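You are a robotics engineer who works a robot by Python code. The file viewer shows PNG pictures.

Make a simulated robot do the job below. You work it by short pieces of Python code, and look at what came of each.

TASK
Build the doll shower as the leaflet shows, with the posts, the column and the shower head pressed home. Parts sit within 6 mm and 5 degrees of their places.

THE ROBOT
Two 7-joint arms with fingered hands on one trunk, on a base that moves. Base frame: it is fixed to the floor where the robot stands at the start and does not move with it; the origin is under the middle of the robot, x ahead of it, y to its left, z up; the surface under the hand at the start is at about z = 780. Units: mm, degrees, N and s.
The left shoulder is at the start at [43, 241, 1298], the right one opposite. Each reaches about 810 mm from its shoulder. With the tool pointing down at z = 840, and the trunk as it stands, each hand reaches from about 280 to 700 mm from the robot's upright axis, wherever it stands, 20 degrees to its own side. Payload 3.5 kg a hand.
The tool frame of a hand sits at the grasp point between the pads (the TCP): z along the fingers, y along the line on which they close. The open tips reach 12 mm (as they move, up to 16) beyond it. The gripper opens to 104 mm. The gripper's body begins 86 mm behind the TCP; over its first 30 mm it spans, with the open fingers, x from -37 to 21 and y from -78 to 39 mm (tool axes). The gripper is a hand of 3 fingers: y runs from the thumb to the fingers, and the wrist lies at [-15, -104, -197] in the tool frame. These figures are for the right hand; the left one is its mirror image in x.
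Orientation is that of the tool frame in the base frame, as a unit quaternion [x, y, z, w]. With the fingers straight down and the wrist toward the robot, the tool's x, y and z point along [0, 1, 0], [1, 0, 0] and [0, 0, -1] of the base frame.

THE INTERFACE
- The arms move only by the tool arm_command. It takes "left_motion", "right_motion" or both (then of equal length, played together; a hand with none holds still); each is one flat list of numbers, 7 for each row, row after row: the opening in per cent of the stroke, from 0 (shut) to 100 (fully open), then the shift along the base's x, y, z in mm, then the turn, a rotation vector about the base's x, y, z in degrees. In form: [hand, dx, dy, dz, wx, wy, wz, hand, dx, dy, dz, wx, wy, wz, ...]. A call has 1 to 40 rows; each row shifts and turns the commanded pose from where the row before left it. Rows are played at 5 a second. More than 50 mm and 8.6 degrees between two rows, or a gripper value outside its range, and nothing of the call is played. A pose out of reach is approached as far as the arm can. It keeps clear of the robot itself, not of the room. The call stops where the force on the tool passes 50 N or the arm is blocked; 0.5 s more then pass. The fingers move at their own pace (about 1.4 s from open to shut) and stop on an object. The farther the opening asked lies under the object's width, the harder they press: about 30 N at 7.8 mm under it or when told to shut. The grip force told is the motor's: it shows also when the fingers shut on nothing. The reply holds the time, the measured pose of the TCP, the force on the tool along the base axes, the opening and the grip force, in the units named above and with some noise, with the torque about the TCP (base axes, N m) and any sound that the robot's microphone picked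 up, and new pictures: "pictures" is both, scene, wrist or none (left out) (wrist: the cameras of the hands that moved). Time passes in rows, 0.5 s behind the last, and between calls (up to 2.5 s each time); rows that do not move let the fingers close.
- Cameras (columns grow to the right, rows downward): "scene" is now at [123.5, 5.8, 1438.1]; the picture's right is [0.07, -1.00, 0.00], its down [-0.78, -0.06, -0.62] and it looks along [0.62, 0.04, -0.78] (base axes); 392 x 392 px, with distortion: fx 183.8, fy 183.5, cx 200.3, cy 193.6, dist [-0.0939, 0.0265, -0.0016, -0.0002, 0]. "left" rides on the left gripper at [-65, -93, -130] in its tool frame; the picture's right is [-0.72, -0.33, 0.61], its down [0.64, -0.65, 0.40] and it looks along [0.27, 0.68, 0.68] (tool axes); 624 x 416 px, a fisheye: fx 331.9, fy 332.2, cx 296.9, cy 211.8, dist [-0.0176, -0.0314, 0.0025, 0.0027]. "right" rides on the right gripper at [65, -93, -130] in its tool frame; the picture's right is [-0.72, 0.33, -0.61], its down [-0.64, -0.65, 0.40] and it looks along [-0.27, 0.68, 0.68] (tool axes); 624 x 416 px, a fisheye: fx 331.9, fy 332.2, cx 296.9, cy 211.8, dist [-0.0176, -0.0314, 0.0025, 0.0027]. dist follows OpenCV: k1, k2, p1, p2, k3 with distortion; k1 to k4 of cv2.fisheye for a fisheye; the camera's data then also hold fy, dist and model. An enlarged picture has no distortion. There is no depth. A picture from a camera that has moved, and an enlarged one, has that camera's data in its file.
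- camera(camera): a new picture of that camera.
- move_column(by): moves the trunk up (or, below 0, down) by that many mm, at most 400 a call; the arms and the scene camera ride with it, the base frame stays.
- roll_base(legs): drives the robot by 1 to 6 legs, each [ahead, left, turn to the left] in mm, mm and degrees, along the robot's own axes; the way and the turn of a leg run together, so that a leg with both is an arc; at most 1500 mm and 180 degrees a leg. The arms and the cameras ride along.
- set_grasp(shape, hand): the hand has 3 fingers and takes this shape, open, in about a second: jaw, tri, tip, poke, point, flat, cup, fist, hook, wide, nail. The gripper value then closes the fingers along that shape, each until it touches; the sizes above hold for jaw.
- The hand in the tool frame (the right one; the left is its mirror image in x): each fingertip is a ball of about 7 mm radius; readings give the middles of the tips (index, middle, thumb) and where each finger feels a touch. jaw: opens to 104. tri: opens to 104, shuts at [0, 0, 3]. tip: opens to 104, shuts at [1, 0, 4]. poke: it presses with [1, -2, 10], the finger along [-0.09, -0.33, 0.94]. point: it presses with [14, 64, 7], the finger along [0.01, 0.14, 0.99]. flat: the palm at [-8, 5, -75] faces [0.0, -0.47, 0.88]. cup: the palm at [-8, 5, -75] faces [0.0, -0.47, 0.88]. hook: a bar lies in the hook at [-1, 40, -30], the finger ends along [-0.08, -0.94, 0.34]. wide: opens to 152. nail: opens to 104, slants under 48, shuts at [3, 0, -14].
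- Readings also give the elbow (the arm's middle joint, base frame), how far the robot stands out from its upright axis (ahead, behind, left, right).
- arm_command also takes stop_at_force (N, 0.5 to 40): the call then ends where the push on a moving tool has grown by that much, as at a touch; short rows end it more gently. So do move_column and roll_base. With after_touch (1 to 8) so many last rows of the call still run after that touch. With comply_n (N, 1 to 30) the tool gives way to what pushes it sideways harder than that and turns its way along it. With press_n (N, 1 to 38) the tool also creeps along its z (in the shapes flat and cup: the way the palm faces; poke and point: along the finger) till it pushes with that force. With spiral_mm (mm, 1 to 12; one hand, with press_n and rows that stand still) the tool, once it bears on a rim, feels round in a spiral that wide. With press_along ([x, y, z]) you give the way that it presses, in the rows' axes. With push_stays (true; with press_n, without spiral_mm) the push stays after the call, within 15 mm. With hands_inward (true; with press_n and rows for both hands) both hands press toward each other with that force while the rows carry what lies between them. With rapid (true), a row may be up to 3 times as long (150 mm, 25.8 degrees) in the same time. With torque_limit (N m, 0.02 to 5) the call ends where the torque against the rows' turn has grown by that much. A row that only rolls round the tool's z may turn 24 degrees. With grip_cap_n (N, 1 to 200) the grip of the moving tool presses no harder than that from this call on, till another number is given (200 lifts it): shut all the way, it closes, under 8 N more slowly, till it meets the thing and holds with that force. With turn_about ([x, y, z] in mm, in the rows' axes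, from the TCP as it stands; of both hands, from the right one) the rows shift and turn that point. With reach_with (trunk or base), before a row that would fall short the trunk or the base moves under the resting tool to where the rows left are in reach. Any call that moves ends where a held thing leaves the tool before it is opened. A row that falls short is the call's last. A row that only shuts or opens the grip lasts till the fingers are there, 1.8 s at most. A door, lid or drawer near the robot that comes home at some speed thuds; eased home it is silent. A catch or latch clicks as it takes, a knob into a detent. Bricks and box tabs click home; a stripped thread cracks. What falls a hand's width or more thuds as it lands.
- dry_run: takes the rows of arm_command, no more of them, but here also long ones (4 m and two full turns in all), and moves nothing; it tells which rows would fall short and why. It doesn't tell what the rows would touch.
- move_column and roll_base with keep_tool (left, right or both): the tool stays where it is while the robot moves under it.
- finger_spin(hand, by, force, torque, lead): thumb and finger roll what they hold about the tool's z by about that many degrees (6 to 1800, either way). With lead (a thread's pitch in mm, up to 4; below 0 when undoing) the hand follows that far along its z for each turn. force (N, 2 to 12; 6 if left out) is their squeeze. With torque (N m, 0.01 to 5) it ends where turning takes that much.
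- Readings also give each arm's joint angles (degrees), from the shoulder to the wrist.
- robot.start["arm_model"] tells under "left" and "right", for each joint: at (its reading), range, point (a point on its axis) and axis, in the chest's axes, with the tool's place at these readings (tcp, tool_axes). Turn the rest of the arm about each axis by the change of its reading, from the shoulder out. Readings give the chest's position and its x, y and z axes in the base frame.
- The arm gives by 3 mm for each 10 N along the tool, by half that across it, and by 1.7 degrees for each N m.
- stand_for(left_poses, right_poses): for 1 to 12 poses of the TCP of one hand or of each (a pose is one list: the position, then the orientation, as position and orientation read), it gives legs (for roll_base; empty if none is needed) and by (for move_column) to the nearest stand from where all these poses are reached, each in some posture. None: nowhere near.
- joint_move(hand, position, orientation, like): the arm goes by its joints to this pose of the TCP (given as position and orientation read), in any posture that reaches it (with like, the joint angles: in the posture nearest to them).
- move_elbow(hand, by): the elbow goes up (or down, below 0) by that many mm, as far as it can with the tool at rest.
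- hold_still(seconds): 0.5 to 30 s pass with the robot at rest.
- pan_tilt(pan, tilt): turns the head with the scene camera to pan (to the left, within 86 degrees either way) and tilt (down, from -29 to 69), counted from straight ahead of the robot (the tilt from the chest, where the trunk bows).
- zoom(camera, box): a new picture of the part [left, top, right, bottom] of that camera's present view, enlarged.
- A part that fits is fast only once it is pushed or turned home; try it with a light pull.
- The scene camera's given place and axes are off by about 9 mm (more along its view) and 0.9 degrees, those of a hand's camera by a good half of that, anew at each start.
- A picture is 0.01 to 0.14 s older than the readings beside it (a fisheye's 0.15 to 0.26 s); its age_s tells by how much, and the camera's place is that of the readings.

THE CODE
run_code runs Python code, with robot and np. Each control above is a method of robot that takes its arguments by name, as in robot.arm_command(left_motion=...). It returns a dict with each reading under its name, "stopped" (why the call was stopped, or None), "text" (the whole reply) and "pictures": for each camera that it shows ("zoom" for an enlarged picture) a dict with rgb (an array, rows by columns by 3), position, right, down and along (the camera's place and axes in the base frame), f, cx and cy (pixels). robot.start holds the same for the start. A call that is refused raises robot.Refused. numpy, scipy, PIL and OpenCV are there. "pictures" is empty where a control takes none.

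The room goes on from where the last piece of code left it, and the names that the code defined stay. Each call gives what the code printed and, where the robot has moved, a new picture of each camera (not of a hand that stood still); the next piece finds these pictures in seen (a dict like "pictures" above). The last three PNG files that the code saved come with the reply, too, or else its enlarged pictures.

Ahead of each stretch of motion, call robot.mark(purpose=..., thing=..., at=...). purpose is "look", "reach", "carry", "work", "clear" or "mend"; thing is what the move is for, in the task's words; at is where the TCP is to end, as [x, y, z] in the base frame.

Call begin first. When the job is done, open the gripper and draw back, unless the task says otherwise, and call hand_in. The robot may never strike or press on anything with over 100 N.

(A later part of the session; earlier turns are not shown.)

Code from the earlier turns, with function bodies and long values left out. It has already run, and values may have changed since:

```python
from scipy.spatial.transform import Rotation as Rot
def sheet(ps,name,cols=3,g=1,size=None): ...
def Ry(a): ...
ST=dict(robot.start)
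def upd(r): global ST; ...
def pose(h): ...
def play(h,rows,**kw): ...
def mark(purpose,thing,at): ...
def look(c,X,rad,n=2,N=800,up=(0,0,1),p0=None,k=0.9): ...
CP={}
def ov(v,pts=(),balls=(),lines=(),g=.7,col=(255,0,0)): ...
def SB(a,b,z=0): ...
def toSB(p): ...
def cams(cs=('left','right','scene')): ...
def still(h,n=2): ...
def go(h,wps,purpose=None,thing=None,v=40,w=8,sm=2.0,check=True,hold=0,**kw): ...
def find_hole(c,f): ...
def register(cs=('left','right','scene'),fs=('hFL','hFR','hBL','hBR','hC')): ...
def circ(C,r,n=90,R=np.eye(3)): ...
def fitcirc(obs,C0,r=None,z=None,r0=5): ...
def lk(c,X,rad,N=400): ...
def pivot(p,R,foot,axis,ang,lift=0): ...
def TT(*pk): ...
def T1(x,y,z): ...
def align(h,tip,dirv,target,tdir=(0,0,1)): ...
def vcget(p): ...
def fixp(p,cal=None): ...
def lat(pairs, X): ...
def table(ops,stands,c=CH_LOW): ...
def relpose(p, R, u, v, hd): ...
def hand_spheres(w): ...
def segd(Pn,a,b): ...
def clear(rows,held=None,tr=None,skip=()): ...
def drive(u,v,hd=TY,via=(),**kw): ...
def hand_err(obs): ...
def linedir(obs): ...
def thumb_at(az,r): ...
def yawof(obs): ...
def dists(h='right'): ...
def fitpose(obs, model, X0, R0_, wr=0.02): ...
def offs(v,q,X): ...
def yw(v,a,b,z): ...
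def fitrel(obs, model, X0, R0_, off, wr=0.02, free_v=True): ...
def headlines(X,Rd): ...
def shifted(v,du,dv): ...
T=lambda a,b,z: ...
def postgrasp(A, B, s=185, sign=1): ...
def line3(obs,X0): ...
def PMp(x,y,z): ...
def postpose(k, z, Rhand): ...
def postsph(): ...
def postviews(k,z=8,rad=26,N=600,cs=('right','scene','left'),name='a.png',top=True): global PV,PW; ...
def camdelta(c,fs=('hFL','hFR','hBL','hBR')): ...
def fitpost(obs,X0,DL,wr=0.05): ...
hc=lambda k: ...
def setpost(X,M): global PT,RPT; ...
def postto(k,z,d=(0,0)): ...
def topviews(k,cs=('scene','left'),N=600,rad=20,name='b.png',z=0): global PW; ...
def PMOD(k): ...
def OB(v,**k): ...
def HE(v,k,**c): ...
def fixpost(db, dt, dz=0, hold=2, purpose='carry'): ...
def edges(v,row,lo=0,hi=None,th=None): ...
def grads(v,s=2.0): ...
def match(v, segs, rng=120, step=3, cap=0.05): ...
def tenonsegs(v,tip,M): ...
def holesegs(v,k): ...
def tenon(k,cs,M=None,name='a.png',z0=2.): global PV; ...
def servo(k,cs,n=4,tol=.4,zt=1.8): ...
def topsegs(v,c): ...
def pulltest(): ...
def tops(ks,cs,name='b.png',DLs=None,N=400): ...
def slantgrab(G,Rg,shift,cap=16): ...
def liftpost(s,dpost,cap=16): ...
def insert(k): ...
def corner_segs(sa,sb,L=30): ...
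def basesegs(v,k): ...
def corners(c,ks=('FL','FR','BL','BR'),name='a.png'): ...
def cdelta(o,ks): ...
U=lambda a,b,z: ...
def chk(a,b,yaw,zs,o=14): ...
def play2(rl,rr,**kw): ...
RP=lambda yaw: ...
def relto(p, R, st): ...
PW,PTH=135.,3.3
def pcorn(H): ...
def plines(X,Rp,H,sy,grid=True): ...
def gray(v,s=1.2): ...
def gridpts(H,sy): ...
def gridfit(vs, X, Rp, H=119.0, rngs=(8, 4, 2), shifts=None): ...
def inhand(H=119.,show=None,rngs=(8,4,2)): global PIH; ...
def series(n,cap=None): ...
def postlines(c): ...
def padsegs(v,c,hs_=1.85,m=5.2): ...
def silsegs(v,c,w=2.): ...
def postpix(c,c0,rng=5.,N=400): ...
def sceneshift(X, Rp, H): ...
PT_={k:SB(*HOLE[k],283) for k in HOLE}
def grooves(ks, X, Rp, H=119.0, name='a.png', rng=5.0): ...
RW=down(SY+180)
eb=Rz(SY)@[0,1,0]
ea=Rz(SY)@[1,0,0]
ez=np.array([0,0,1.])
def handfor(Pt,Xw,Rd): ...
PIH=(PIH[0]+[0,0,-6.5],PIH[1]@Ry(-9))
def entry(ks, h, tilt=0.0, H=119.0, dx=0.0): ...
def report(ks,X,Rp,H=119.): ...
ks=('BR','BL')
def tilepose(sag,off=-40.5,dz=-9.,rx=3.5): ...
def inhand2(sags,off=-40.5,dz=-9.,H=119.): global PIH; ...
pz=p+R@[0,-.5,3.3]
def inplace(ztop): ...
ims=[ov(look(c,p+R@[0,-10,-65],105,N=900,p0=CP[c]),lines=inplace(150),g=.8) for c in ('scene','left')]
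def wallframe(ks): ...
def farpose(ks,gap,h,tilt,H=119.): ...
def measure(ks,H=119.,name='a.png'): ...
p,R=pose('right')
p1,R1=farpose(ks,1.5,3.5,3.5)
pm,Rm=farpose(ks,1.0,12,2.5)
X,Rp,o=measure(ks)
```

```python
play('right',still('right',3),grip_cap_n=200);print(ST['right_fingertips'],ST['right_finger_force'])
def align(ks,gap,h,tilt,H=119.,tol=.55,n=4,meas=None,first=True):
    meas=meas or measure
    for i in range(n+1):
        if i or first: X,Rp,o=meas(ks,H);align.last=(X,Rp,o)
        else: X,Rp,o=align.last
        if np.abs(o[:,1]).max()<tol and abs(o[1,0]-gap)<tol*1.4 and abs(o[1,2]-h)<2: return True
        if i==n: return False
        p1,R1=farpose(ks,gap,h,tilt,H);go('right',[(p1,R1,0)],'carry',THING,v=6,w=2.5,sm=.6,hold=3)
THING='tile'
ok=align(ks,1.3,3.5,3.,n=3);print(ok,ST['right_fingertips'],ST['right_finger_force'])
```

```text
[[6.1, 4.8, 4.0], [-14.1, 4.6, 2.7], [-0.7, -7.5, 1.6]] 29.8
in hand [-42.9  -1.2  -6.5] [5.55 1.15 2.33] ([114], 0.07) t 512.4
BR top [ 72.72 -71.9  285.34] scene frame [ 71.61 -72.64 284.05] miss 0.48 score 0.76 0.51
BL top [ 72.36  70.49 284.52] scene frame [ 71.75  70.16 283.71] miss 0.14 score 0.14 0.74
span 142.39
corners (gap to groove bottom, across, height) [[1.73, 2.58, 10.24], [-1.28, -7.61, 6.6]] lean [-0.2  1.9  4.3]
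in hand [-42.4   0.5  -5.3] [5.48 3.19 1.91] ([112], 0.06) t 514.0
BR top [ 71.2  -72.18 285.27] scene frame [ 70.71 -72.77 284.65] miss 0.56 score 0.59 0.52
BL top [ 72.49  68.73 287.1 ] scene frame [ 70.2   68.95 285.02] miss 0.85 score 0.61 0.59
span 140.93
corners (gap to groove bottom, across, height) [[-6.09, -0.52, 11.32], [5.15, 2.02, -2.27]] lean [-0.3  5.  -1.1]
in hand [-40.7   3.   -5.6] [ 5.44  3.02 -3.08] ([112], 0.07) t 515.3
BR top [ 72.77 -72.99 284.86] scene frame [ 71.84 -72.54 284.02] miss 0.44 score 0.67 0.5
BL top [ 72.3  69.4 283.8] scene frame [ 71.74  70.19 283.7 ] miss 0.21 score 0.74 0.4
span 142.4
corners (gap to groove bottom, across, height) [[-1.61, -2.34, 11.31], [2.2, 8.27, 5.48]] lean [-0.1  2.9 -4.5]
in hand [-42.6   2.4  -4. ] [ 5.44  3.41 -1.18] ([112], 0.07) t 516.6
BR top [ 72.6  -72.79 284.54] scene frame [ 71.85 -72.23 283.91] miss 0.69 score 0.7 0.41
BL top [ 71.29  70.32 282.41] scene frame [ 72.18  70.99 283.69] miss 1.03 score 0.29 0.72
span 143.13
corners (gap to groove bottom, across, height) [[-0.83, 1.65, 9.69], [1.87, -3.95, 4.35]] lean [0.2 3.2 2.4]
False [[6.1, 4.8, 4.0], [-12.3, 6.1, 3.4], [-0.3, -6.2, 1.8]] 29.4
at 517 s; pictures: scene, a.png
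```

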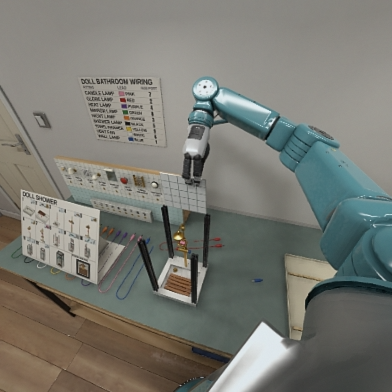

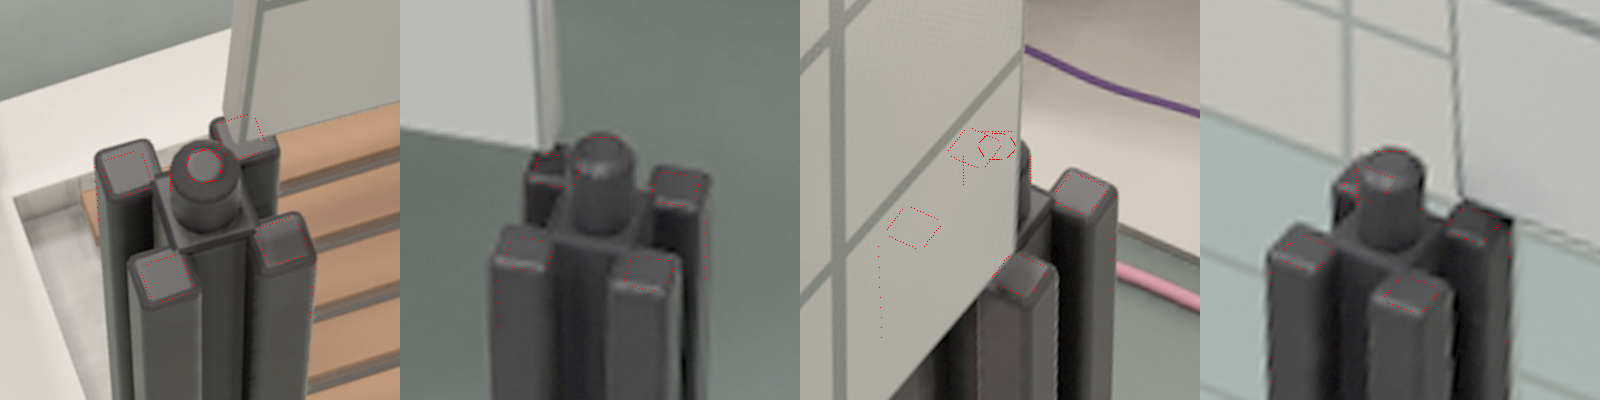

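```python
series(4,16)
X,Rp,o=measure(ks)
```

```text
in hand [-42.3   2.6  -3.1] [ 5.42  4.44 -1.68] ([112], 0.06) t 517.3
     [[7.9, 4.0, 4.4], [-10.7, 6.2, 3.7], [0.9, -8.0, 3.5]] 17.1 0.0
in hand [-30.4 -16.1 -32.8] [1.05 4.09 0.59] ([38], 0.24) t 517.8
     [[9.1, 5.0, 4.1], [-11.1, 5.1, 3.3], [4.7, -8.3, 3.6]] 16.2 0.0
in hand [-25.3 -22.2 -38.6] [-1.4   2.59  4.  ] ([50], 0.62) t 518.3
     [[1.6, 5.3, 3.9], [-10.7, 4.4, 2.1], [2.3, -8.1, 2.8]] 16.3 0.0
in hand [-41.2  -2.8   1.1] [3.57 9.91 5.16] ([113], 0.07) t 518.8
     [[3.0, 6.0, 3.5], [-11.2, 5.1, 2.8], [2.3, -8.1, 2.8]] 16.2 0.0
in hand [-41.2  -2.8   1.2] [3.57 9.92 5.16] ([113], 0.07) t 518.8
BR top [ 72.36 -72.51 284.05] scene frame [ 71.64 -71.87 283.47] miss 0.52 score 0.74 0.39
BL top [ 71.86  70.43 282.53] scene frame [ 72.43  70.99 283.38] miss 0.81 score 0.22 0.73
span 142.94
corners (gap to groove bottom, across, height) [[-14.89, 9.1, 14.18], [18.74, -9.19, -7.74]] lean [-1.8  9.9  8. ]
at 519 s; pictures: scene, a.png
```

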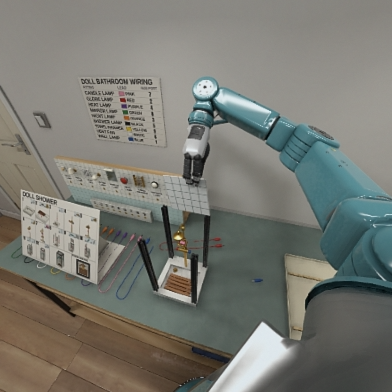

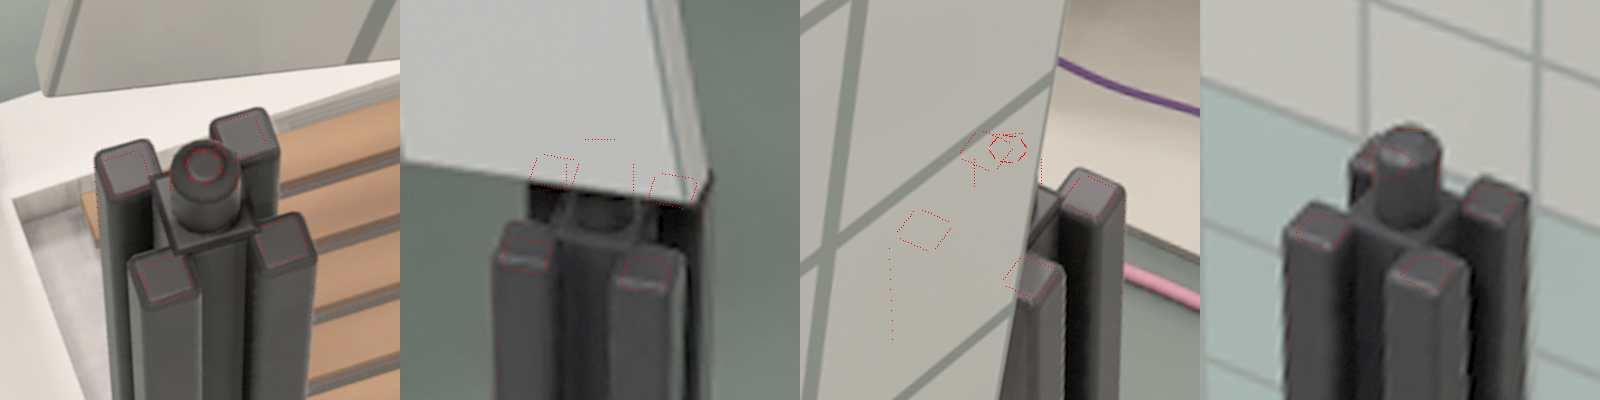

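```python
PT_['BL']=SB(72.2,70.6,284.3);PT_['BR']=SB(72.5,-72.3,284.5)
sag=np.degrees(Rot.from_matrix(PIH[1]).as_rotvec())[1]
pin=PT_['BL']+ez*8.5;Pc=np.array([-60.,0,119])
p1,R1=handfor(Pc,pin+ez*3.5,RW@Ry(sag));p,R=pose('right');print(toSB(p),toSB(p1))
r=go('right',[(p+ez*19+eb*3,R,0,12),(p1+ez*2-eb*12,R1,0,10),(p1,R1,0,6)],'mend','tile',v=10,w=2.5,sm=1.5,hold=3)
cams(('right','scene'));X,Rp=inhand2((8,11,14));G=grooves(ks,X,Rp);print(toSB(X+Rp@Pc),toSB(X+Rp@[-67.5,0,119]),ST['right_fingertips'])
```

```text
[ 72.44 -38.68 404.95] [ 73.    -9.26 425.08]
in hand [-42.3  -2.5   0.2] [ 3.69 10.17  2.29] ([112], 0.08) t 521.2 pinch depth [41.2  0.8 10.4]
BR top [ 72.54 -72.14 284.18] scene frame [ 72.17 -72.23 283.76] miss 0.09 score 0.7 0.49
BL top [ 71.8   70.2  283.34] scene frame [ 71.87  70.39 283.54] miss 0.06 score 0.63 0.77
span 142.34
[ 68.51  72.51 296.79] [ 68.14  79.88 295.49] [[4.1, 4.8, 3.9], [-11.0, 6.4, 2.7], [0.9, -8.0, 3.0]]
at 521 s; pictures: scene, right, a.png
```

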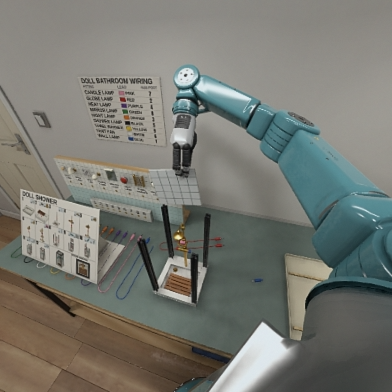

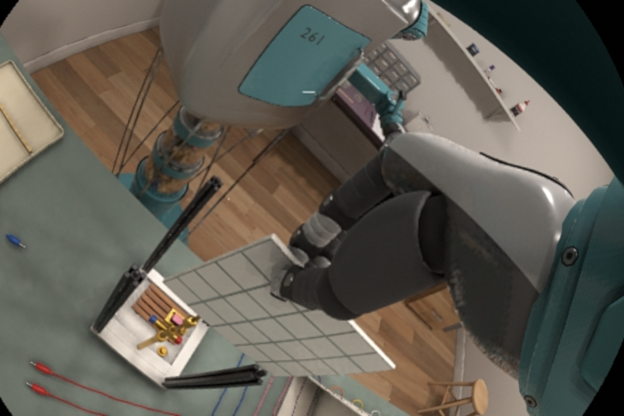

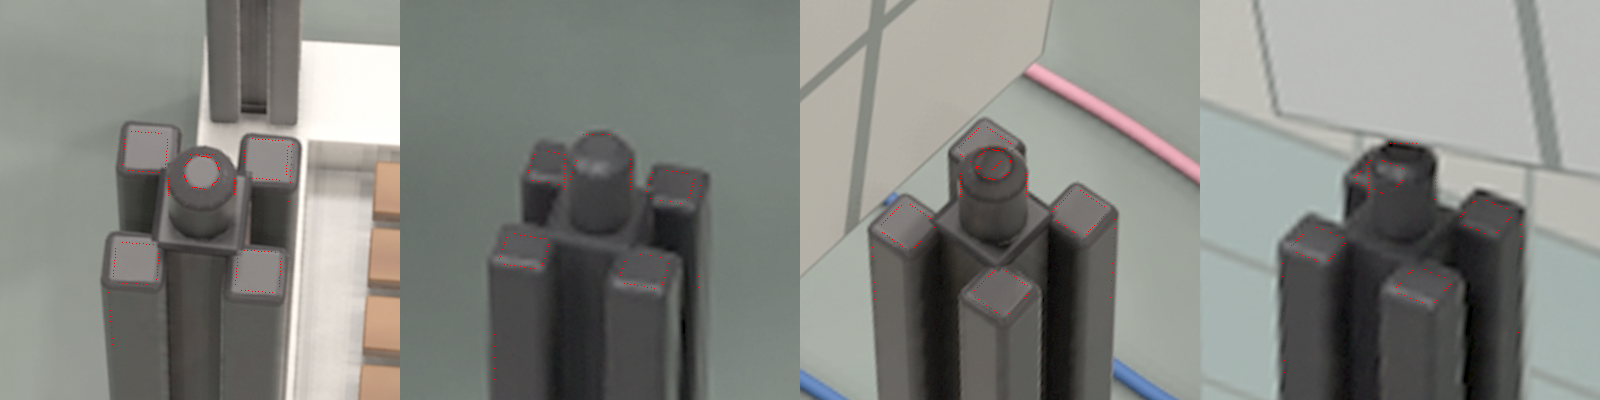

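```python
sag=np.degrees(Rot.from_matrix(PIH[1]).as_rotvec())[1];pin=PT_['BL']+ez*8.5
p0,R1=handfor(Pc,pin+ez*2.5,RW@Ry(sag));p1=p0-ez*2.5;pz=p1+R1@[0,-.5,3.3];A_=sag+4.5
arc=[p1+(Rot.from_rotvec(np.radians(a)*ea).apply(pz-pin)-(pz-pin))+(eb*2.4+ea*.2)*a/A_ for a in np.linspace(0,A_,6)]
r=go('right',[(p0,R1,0,4),(p0,R1,0,4)]+[(x,R1,0,5) for x in arc],'mend','tile',v=5,w=2,sm=.8,hold=1,stop_at_force=5)
cams(('right','scene'));X,Rp=inhand2((-6,-3,0));G=grooves(ks,X,Rp);report(ks,X,Rp);print(ST['right_fingertips'])
```

```text
in hand [-41.9   1.1  -8.1] [ 5.09  0.78 -2.3 ] ([113], 0.07) t 523.8 pinch depth [41.8  1.1 12. ]
BR top [ 73.55 -72.16 285.34] scene frame [ 71.98 -72.18 283.8 ] miss 0.12 score 0.76 0.46
BL top [ 71.58  73.53 284.89] scene frame [ 70.87  74.15 284.57] miss 1.55 score 0.6 0.3
span 145.71
corners (gap to groove bottom, across, height) [[6.33, -2.98, -0.13], [-2.75, 5.42, -0.95]] lean [ 1.1  0.5 -3.6]
[[4.1, 4.8, 3.9], [-10.9, 5.8, 4.1], [-1.1, -8.3, 3.1]]
at 524 s; pictures: scene, right, a.png
```

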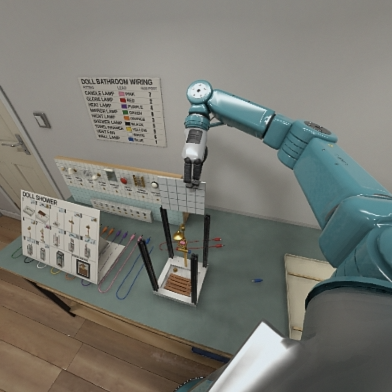

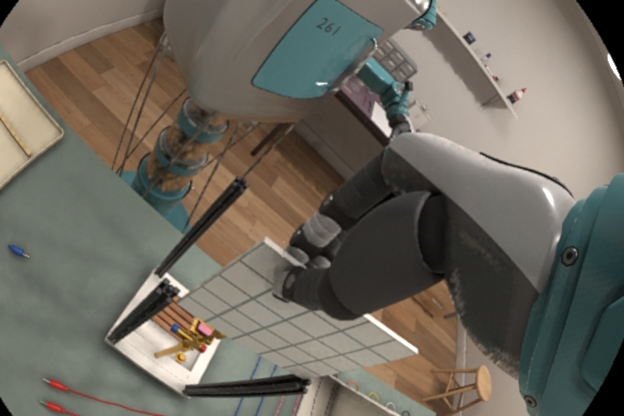

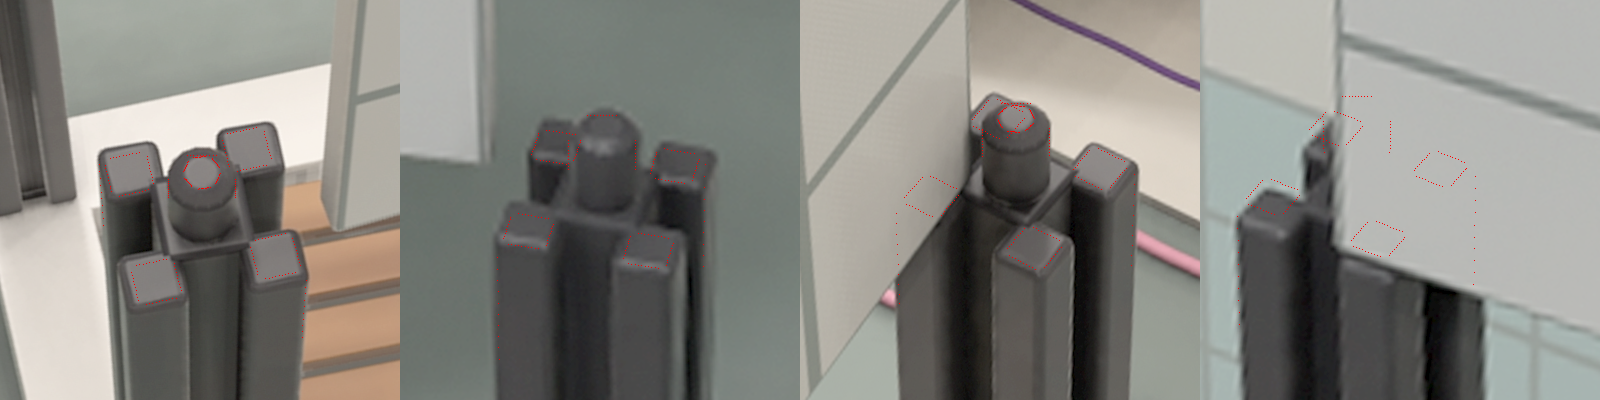

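```python
play('right',still('right',6),grip_cap_n=12)
for i in range(2):
    cams(('right',));X,Rp=inhand();print(ST['right_fingertips'],ST['right_finger_force'])
    if i==0: upd(robot.hold_still(seconds=.5))
X,Rp,o=measure(ks)
```

```text
in hand [-41.7   2.4  -8.3] [ 6.19 -0.16 -3.82] ([114], 0.07) t 525.1
[[4.7, 4.9, 4.4], [-10.6, 6.4, 4.0], [-1.1, -8.3, 3.1]] 11.6
in hand [-42.    2.4  -8.1] [ 6.35 -0.34 -3.72] ([114], 0.06) t 525.6
[[4.7, 4.9, 4.4], [-10.6, 6.4, 4.0], [-1.1, -8.3, 3.1]] 12.0
in hand [-42.    2.4  -8.2] [ 6.35 -0.34 -3.71] ([114], 0.06) t 525.6
BR top [ 72.84 -71.42 285.58] scene frame [ 71.74 -72.34 284.27] miss 0.28 score 0.76 0.44
BL top [ 70.9   75.73 285.89] scene frame [ 70.28  75.05 284.89] miss 1.59 score 0.61 0.31
span 147.17
corners (gap to groove bottom, across, height) [[8.08, -6.22, -1.54], [-2.8, 5.49, -0.67]] lean [ 2.3 -0.6 -5. ]
at 526 s; pictures: scene, a.png
```

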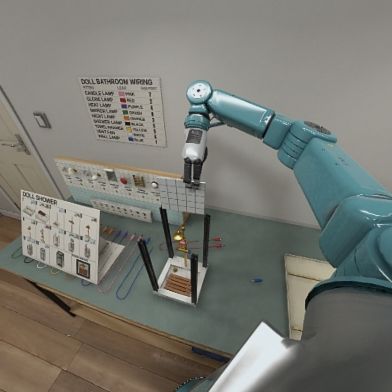

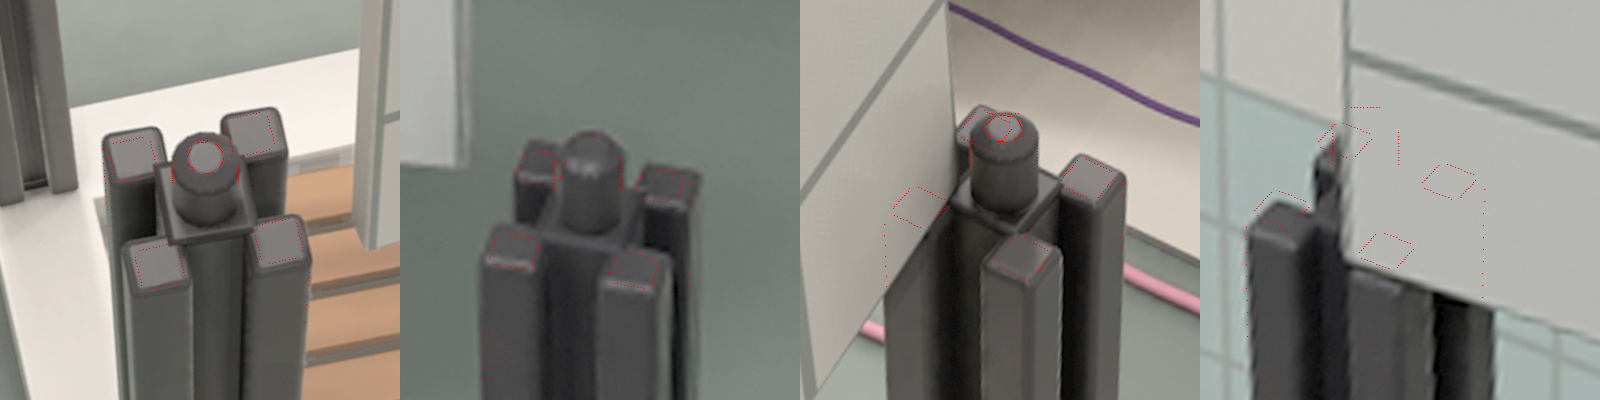

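```python
def pih_s(ds):
    pz=np.array([0,-.5,3.3]);Q=Rot.from_rotvec(np.radians(ds)*PIH[1][:,1]).as_matrix();return pz+Q@(PIH[0]-pz),Q@PIH[1]
def handfor2(Pt,Xw,Rd,ds):
    P=pih_s(ds);Rh=Rd@P[1].T;return Xw-Rd@Pt-Rh@P[0],Rh
Pc=np.array([-62.,0,119]);C0=X+Rp@Pc;C1=C0-eb*1.8+ea*1.5
a=handfor2(Pc,C1,RW@Ry(-4.5),-4.3);a0=handfor2(Pc,(C0+C1)/2,RW@Ry(-2.5),-2.1);b=handfor2(Pc,C1,RW@Ry(0),0);c=handfor2(Pc,C1+ez*5+eb*2,RW@Ry(-.5),2.0)
for q in (a0,a,b,c): print(toSB(q[0]),np.round(np.degrees(Rot.from_matrix(RW.T@q[1]).as_rotvec()),1))
r=go('right',[(*a0,0,3),(*a,0,3),(*a,0,3),(*b,0,4),(*c,0,3)],'mend','tile',v=4,w=2,sm=.8,hold=3)
cams(('right',));inhand2((-1,2,5));X,Rp,o=measure(ks);print(ST['right_fingertips'])
```

```text
[ 65.54 -40.32 391.56] [-6.4 -0.1  3.7]
[ 66.29 -44.74 387.7 ] [-6.4  0.1  3.7]
[ 66.29 -36.6  396.2 ] [-6.4  0.3  3.7]
[ 66.29 -35.68 400.29] [-6.4 -2.2  3.6]
in hand [-40.8   3.4  -3.3] [ 5.92  3.81 -3.75] ([114], 0.06) t 528.6 pinch depth [40.4 -0.4  9.5]
in hand [-40.7   3.4  -3.3] [ 5.91  3.82 -3.76] ([114], 0.06) t 528.6
BR top [ 71.7  -73.69 284.13] scene frame [ 71.67 -73.51 284.14] miss 0.0 score 0.74 0.52
BL top [ 70.7   72.34 285.95] scene frame [ 71.13  72.61 286.51] miss 0.26 score 0.24 0.27
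span 146.05
corners (gap to groove bottom, across, height) [[3.31, 5.11, 5.18], [0.39, 4.85, -0.52]] lean [-0.1  1.6  0.1]
[[6.6, 4.4, 3.8], [-10.6, 6.4, 4.0], [-0.2, -8.7, 3.7]]
at 529 s; pictures: scene, right, a.png
```

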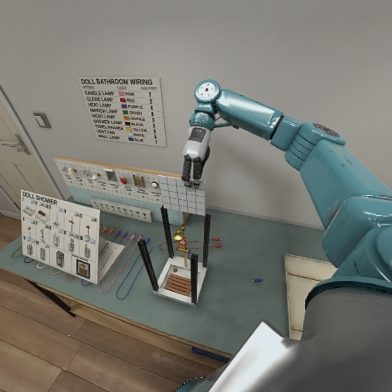

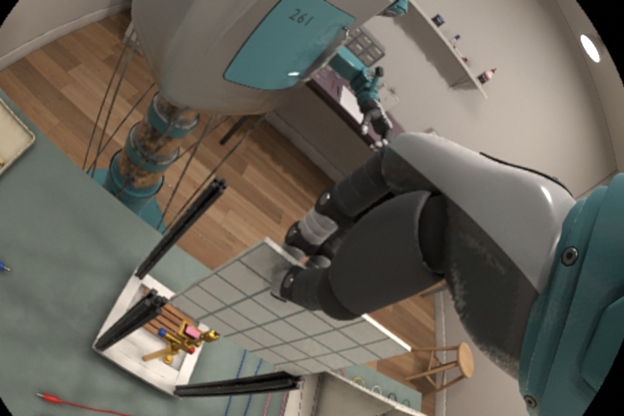

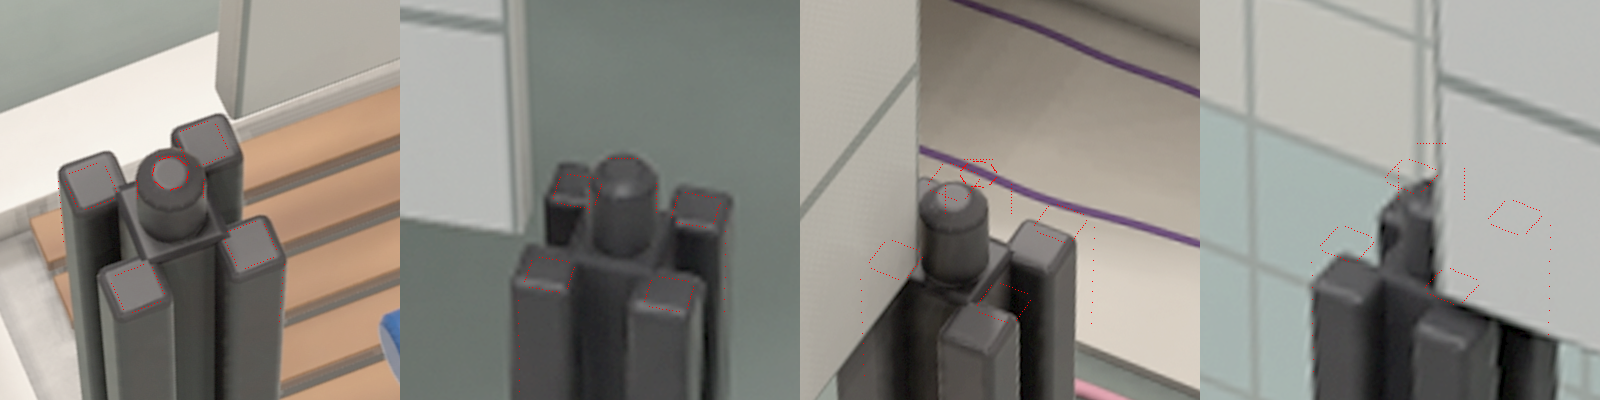

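```python
PT_['BL']=SB(71.5,71,284);G=grooves(ks,X,Rp,rng=5);o=report(ks,X,Rp)
```

```text
BR top [ 71.65 -73.6  284.03] scene frame [ 71.62 -73.42 284.04] miss 0.24 score 0.74 0.54
BL top [ 69.12  71.06 283.38] scene frame [ 69.55  71.32 283.95] miss 0.01 score 0.53 0.41
span 144.68
corners (gap to groove bottom, across, height) [[3.27, 4.99, 5.27], [-0.92, 3.3, 2.05]] lean [-0.1  1.6  0.7]
at 529 s; pictures: a.png
```

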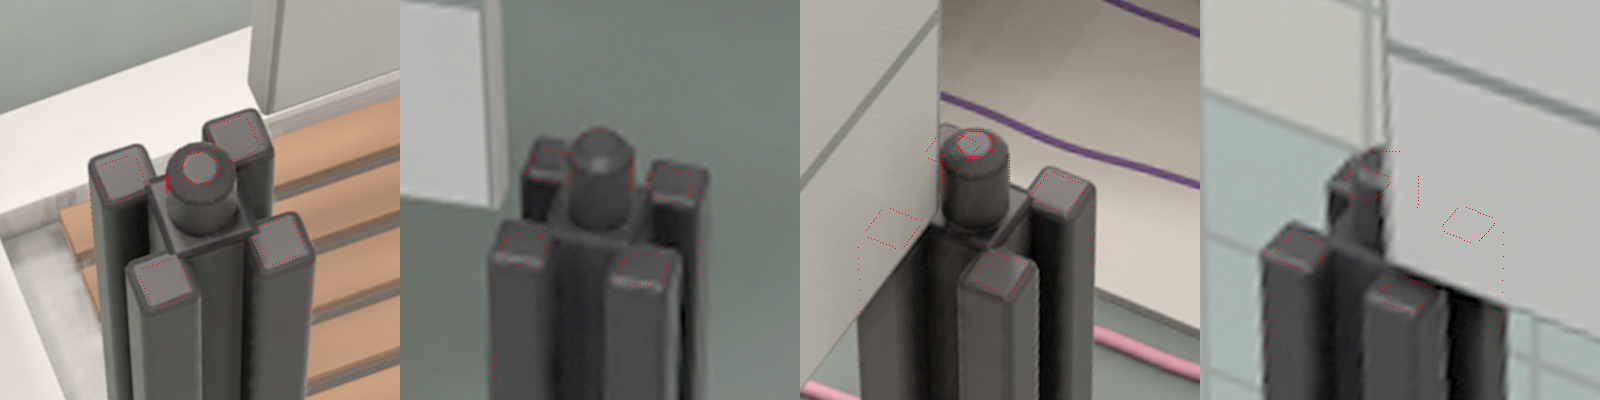

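```python
align.last=(X,Rp,o)
ok=align(ks,1.1,2.2,1.5,n=3,tol=.6,first=False);print(ok)
if ok:
    p,R=pose('right');mark('carry','tile',p-ez*14)
    r=play('right',[[0,0,0,-z,0,0,0] for z in (2.5,3.5,4,4)]+still('right',1),stop_at_force=2.5)
    X,Rp,o=measure(ks)
```

```text
in hand [-41.3   2.5  -3.7] [ 5.93  4.38 -2.86] ([114], 0.06) t 529.7
BR top [ 72.23 -73.29 285.69] scene frame [ 71.17 -73.61 284.58] miss 0.52 score 0.61 0.6
BL top [ 69.66  71.26 284.96] scene frame [ 69.16  71.1  284.39] miss 0.04 score 0.5 0.66
span 144.57
corners (gap to groove bottom, across, height) [[-0.99, 2.29, 4.78], [3.3, -0.5, 0.08]] lean [-0.2  2.3  1.2]
in hand [-41.9   2.3  -4.4] [ 5.88  4.98 -2.7 ] ([114], 0.07) t 530.8
BR top [ 72.05 -73.16 285.6 ] scene frame [ 71.15 -73.55 284.62] miss 0.47 score 0.69 0.44
BL top [ 69.77  71.34 284.91] scene frame [ 69.29  71.21 284.36] miss 0.06 score 0.45 0.66
span 144.52
corners (gap to groove bottom, across, height) [[0.06, -0.74, 5.72], [2.15, -0.63, 1.57]] lean [-0.   2.1 -0. ]
in hand [-41.4   1.8  -2.8] [ 5.93  5.09 -2.78] ([114], 0.08) t 531.8
BR top [ 72.66 -73.21 285.58] scene frame [ 71.43 -73.38 284.33] miss 0.15 score 0.7 0.48
BL top [ 70.26  71.51 284.85] scene frame [ 69.63  71.41 284.17] miss 0.25 score 0.51 0.63
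span 144.75
corners (gap to groove bottom, across, height) [[0.76, 0.58, 5.58], [1.64, 0.76, 2.21]] lean [-0.2  1.7 -0.1]
False
at 532 s; pictures: scene, right, a.png
```

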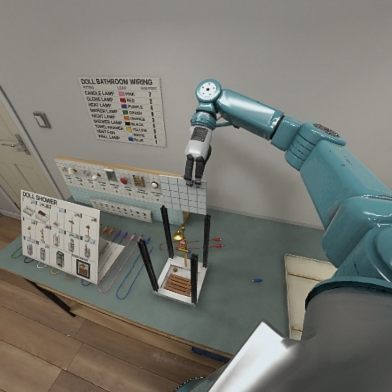

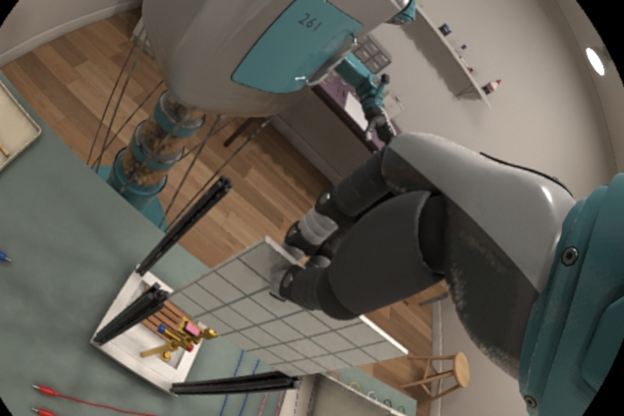

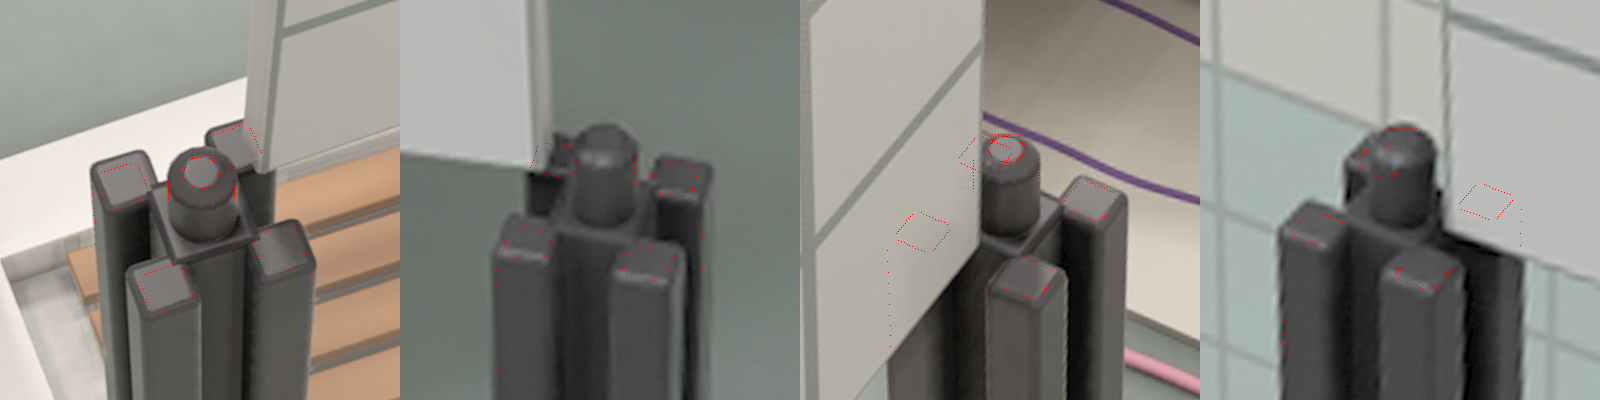

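```python
p,R=pose('right');mark('carry','tile',p-ez*15);d=ea*.6+eb*.5
r=play('right',[[0,d[0],d[1],0,0,0,0]]+[[0,0,0,-z,0,0,0] for z in (3,4,4,4)]+still('right',1),stop_at_force=2.5)
X,Rp,o=measure(ks)
```

```text
in hand [-39.    2.   -8.5] [ 5.93 -0.69 -0.67] ([114], 0.06) t 533.2
BR top [ 73.1  -74.74 284.76] scene frame [ 71.82 -71.96 284.26] miss 1.78 score 0.75 0.47
BL top [ 72.13  71.92 283.89] scene frame [ 72.01  75.   285.64] miss 3.15 score 0.13 0.28
span 146.66
corners (gap to groove bottom, across, height) [[12.77, 1.55, -10.91], [-8.13, -2.63, -0.81]] lean [-0.1 -3.9  1.8]
at 533 s; pictures: scene, right, a.png
```

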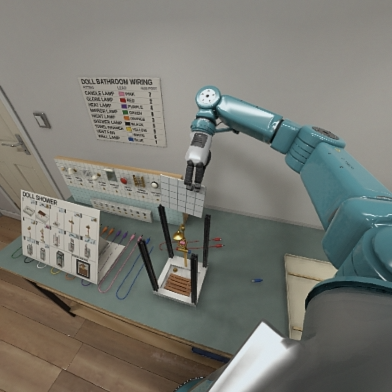

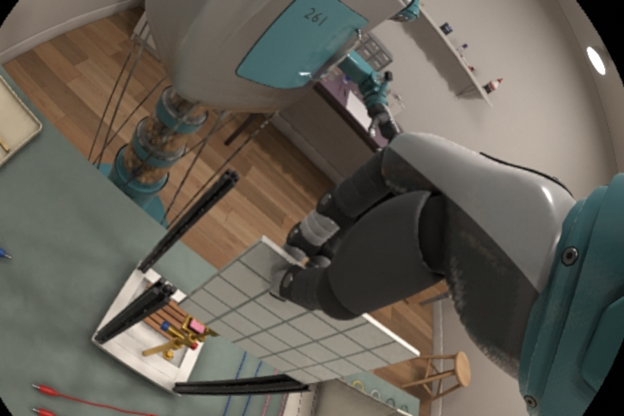

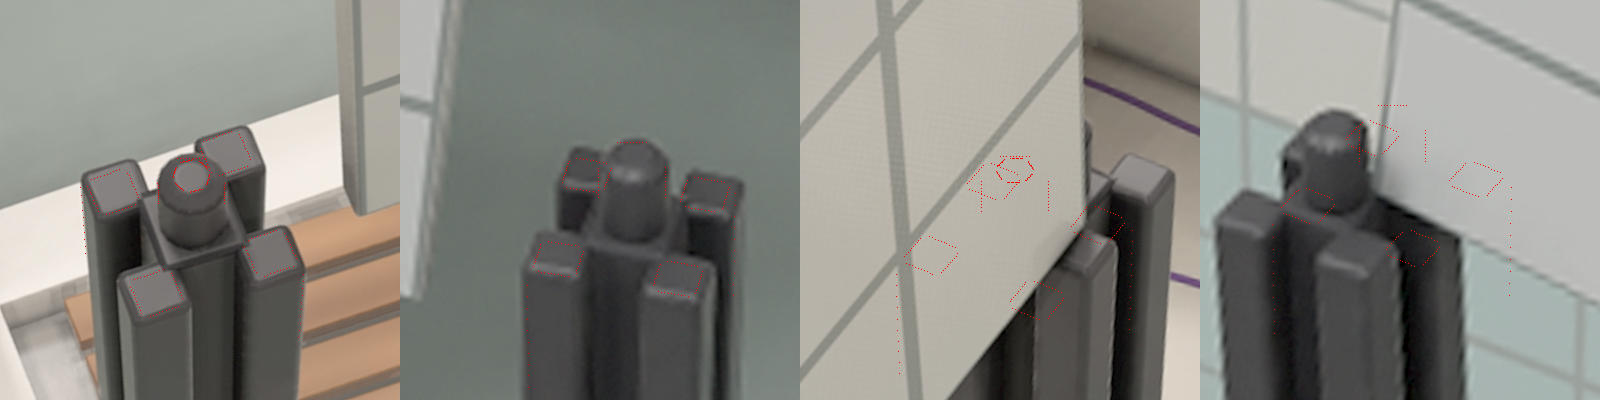

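```python
PT_['BL']=SB(71,79,284);PT_['BR']=SB(72.3,-73.3,285)
cams(('right','scene'));X,Rp=inhand();G=grooves(ks,X,Rp,rng=5);o=report(ks,X,Rp);print(ST['right_fingertips'])
sheet([ov(look(c,SB(72,0,330),110,N=900,p0=CP[c]),lines=plines(X,Rp,119,s),g=.8) for c,s in (('right',-1),('scene',1))],'b.png',2)
```

```text
in hand [-38.9   2.   -8.6] [ 5.93 -0.69 -0.66] ([114], 0.07) t 533.2
BR top [ 73.06 -74.72 284.68] scene frame [ 71.77 -71.94 284.17] miss 1.77 score 0.74 0.49
BL top [ 71.66  78.6  282.62] scene frame [ 71.52  81.67 284.35] miss 0.3 score 0.35 0.6
span 153.34
corners (gap to groove bottom, across, height) [[12.75, 1.48, -10.8], [-1.43, -3.06, 0.49]] lean [-0.1 -3.9  1.9]
[[5.4, 4.5, 3.6], [-10.9, 6.6, 3.5], [1.5, -7.7, 2.8]]
at 533 s; pictures: a.png, b.png
```

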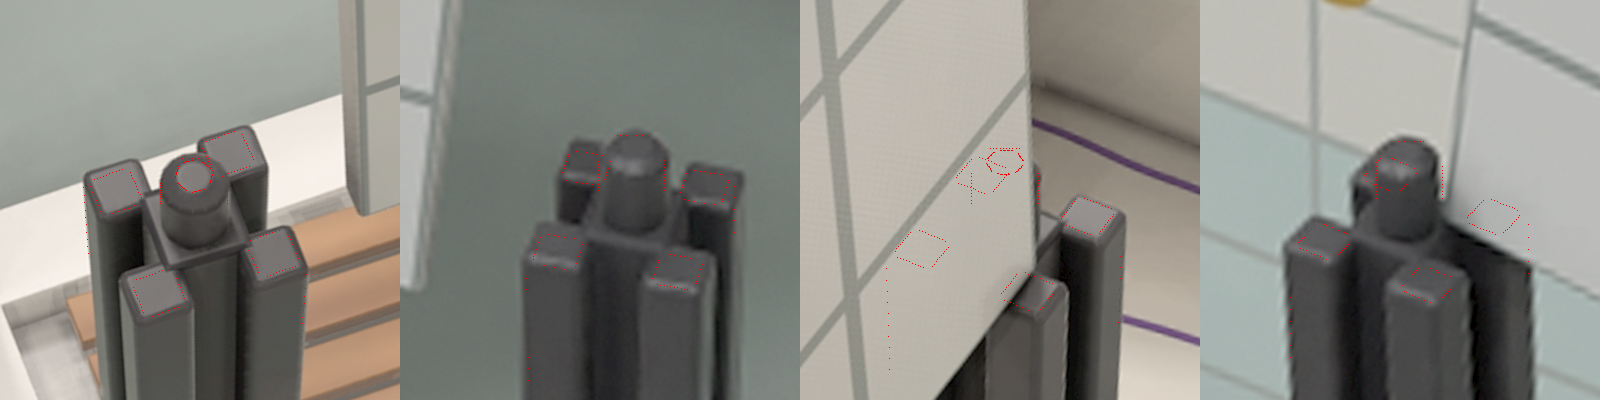

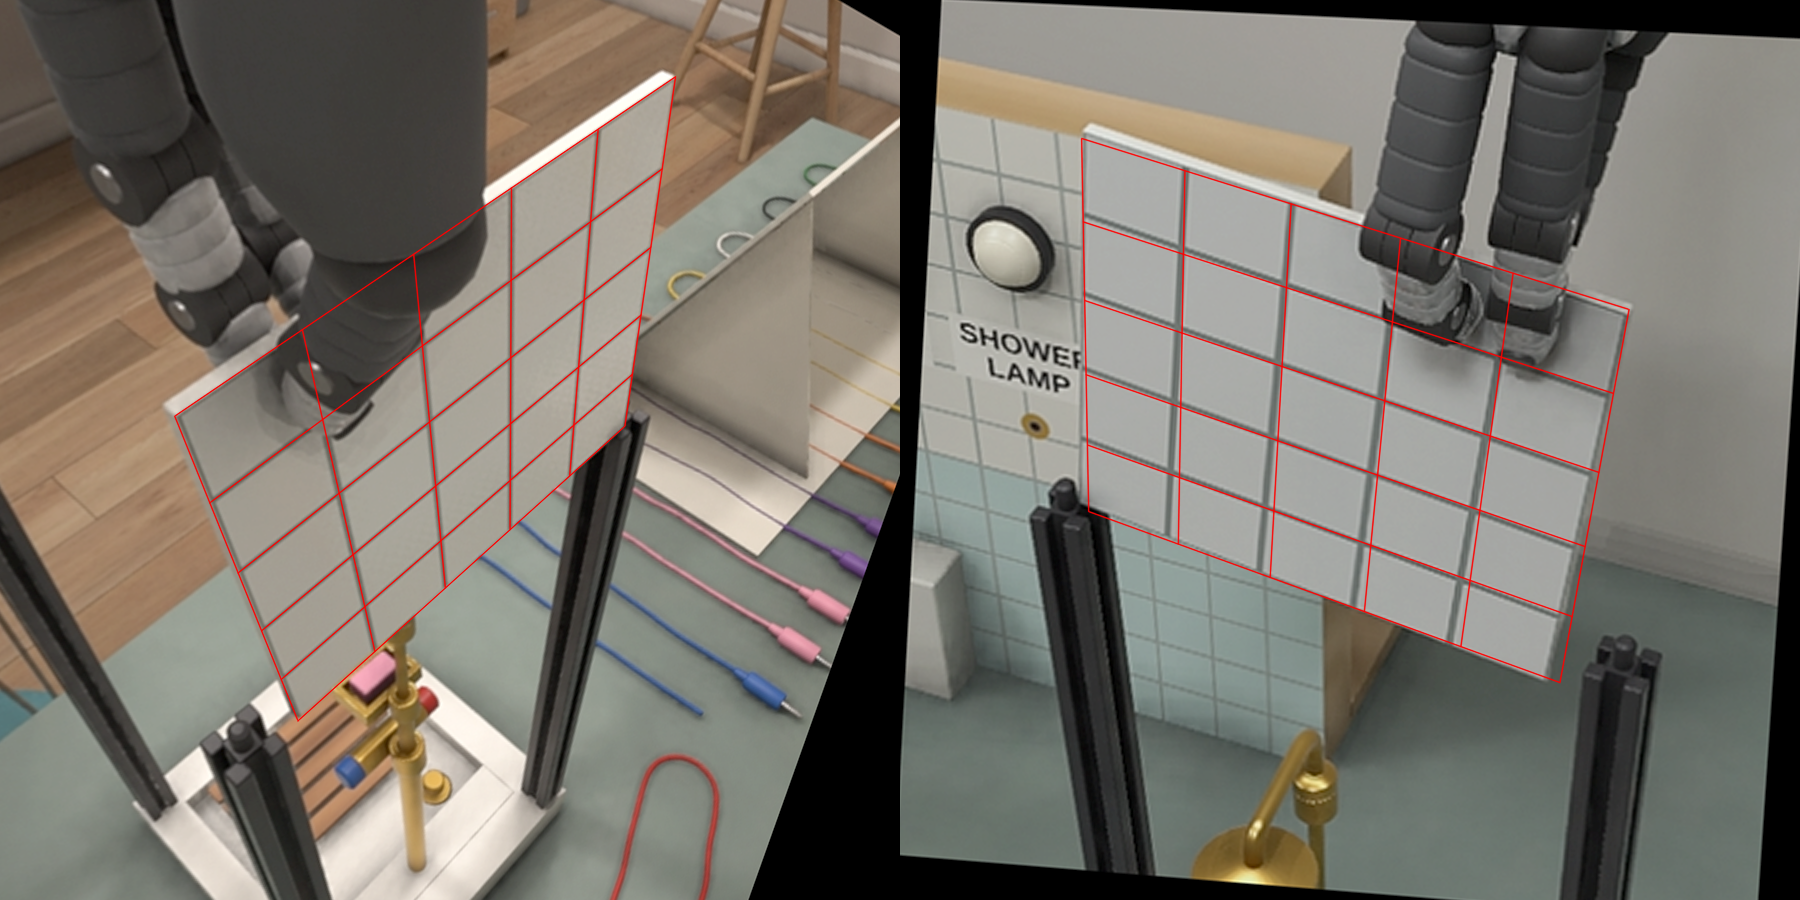

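```python
upd(robot.hold_still(seconds=.5));PT_['BL']=SB(71.5,81,284);PT_['BR']=SB(72.3,-73,285)
cams(('right','scene'));X,Rp=inhand();G=grooves(ks,X,Rp,rng=4);o=report(ks,X,Rp)
Pc=np.array([-63.,0,119]);C0=X+Rp@Pc;dB=SB(72,73.2,0)-PT_['BL'];dB[2]=0;C1=C0+dB
t0=np.degrees(Rot.from_matrix(RW.T@Rp).as_rotvec())[1];s0=np.degrees(Rot.from_matrix(PIH[1]).as_rotvec())[1];print(t0,s0)
a=handfor2(Pc,C1+eb*.5,RW@Ry(t0+.5),0);b=handfor2(Pc,C1+eb*1.5,RW@Ry(1.),4-s0);c=handfor2(Pc,C1+ez*4.5+eb*2.5,RW@Ry(1.2),4.8-s0)
for q in (a,b,c): print(toSB(q[0]),np.round(np.degrees(Rot.from_matrix(RW.T@q[1]).as_rotvec()),1))
r=go('right',[(*a,0,4),(*b,0,4),(*c,0,3)],'mend','tile',v=4,w=2,sm=.8,hold=3)
PT_['BL']=SB(72,73,284);cams(('right','scene'));X,Rp=inhand2((1,4,7));G=grooves(ks,X,Rp,rng=5);o=report(ks,X,Rp);print(ST['right_fingertips'])
```

```text
in hand [-38.9   2.2  -9.6] [ 6.03 -1.99 -1.02] ([115], 0.07) t 533.7
BR top [ 72.2  -73.65 286.04] scene frame [ 70.91 -73.53 284.85] miss 0.42 score 0.7 0.43
BL top [ 71.8   81.15 285.64] scene frame [ 70.83  81.34 284.79] miss 0.25 score 0.33 0.6
span 154.8
corners (gap to groove bottom, across, height) [[14.49, -0.08, -12.33], [-1.48, -3.04, 0.56]] lean [ 0.1 -5.3  1.3]
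-5.30967830478996 -1.9905997053497586
[ 75.51 -44.11 387.42] [-6.1 -2.8  0.8]
[ 75.51 -32.6  398.15] [-6.1 -3.   0.8]
[ 75.51 -31.26 403.  ] [-6.1 -3.6  0.7]
in hand [-42.4   3.2  -2.4] [ 5.28  5.24 -2.3 ] ([114], 0.07) t 536.2 pinch depth [41.8 -1.3  9.7]
BR top [ 72.32 -72.76 284.81] scene frame [ 71.65 -73.13 284.05] miss 0.08 score 0.76 0.48
BL top [ 70.34  76.31 284.21] scene frame [ 70.27  76.19 284.07] miss 0.27 score 0.45 0.54
span 149.09
corners (gap to groove bottom, across, height) [[7.86, -1.8, 6.54], [-1.11, 0.25, 3.39]] lean [-0.9  1.6 -0.9]
[[5.4, 4.5, 3.6], [-10.7, 6.2, 3.9], [1.5, -7.7, 2.8]]
at 536 s; pictures: scene, right, a.png
```

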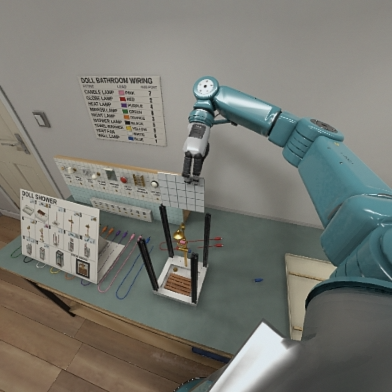

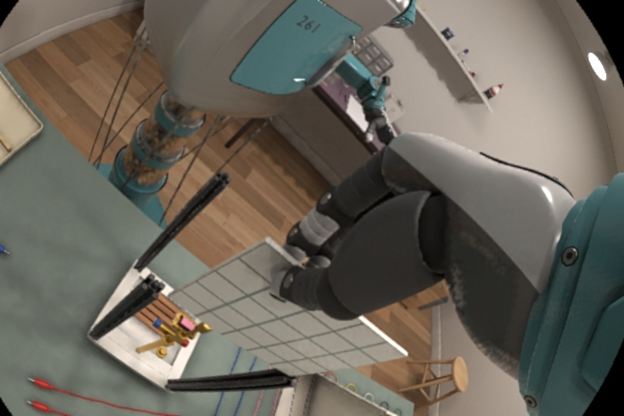

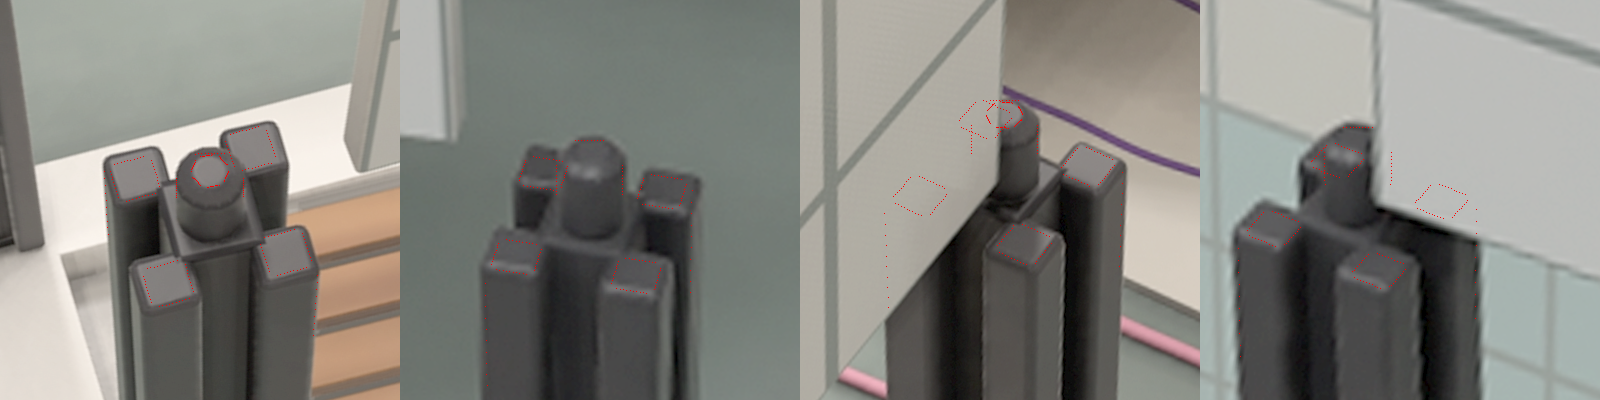

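```python
p,R=pose('right');mark('carry','tile',p-ez*7);d=ea*.2-eb*2.0
r=play('right',[[0,d[0],d[1],-1,0,0,0],[0,0,0,-3,0,0,0],[0,0,0,-3,0,0,0]]+still('right',1))
X,Rp,o=measure(ks)
```

```text
in hand [-42.2   1.9  -3.1] [ 5.29  5.1  -2.31] ([114], 0.08) t 537.3
BR top [ 72.97 -72.22 284.35] scene frame [ 72.27 -72.77 283.53] miss 0.2 score 0.76 0.48
BL top [ 70.83  77.17 283.44] scene frame [ 71.12  77.02 283.64] miss 0.95 score 0.46 0.59
span 149.41
corners (gap to groove bottom, across, height) [[6.32, -1.86, -0.34], [0.75, 0.05, -2.86]] lean [-0.8  1.5 -0.8]
at 537 s; pictures: scene, right, a.png
```

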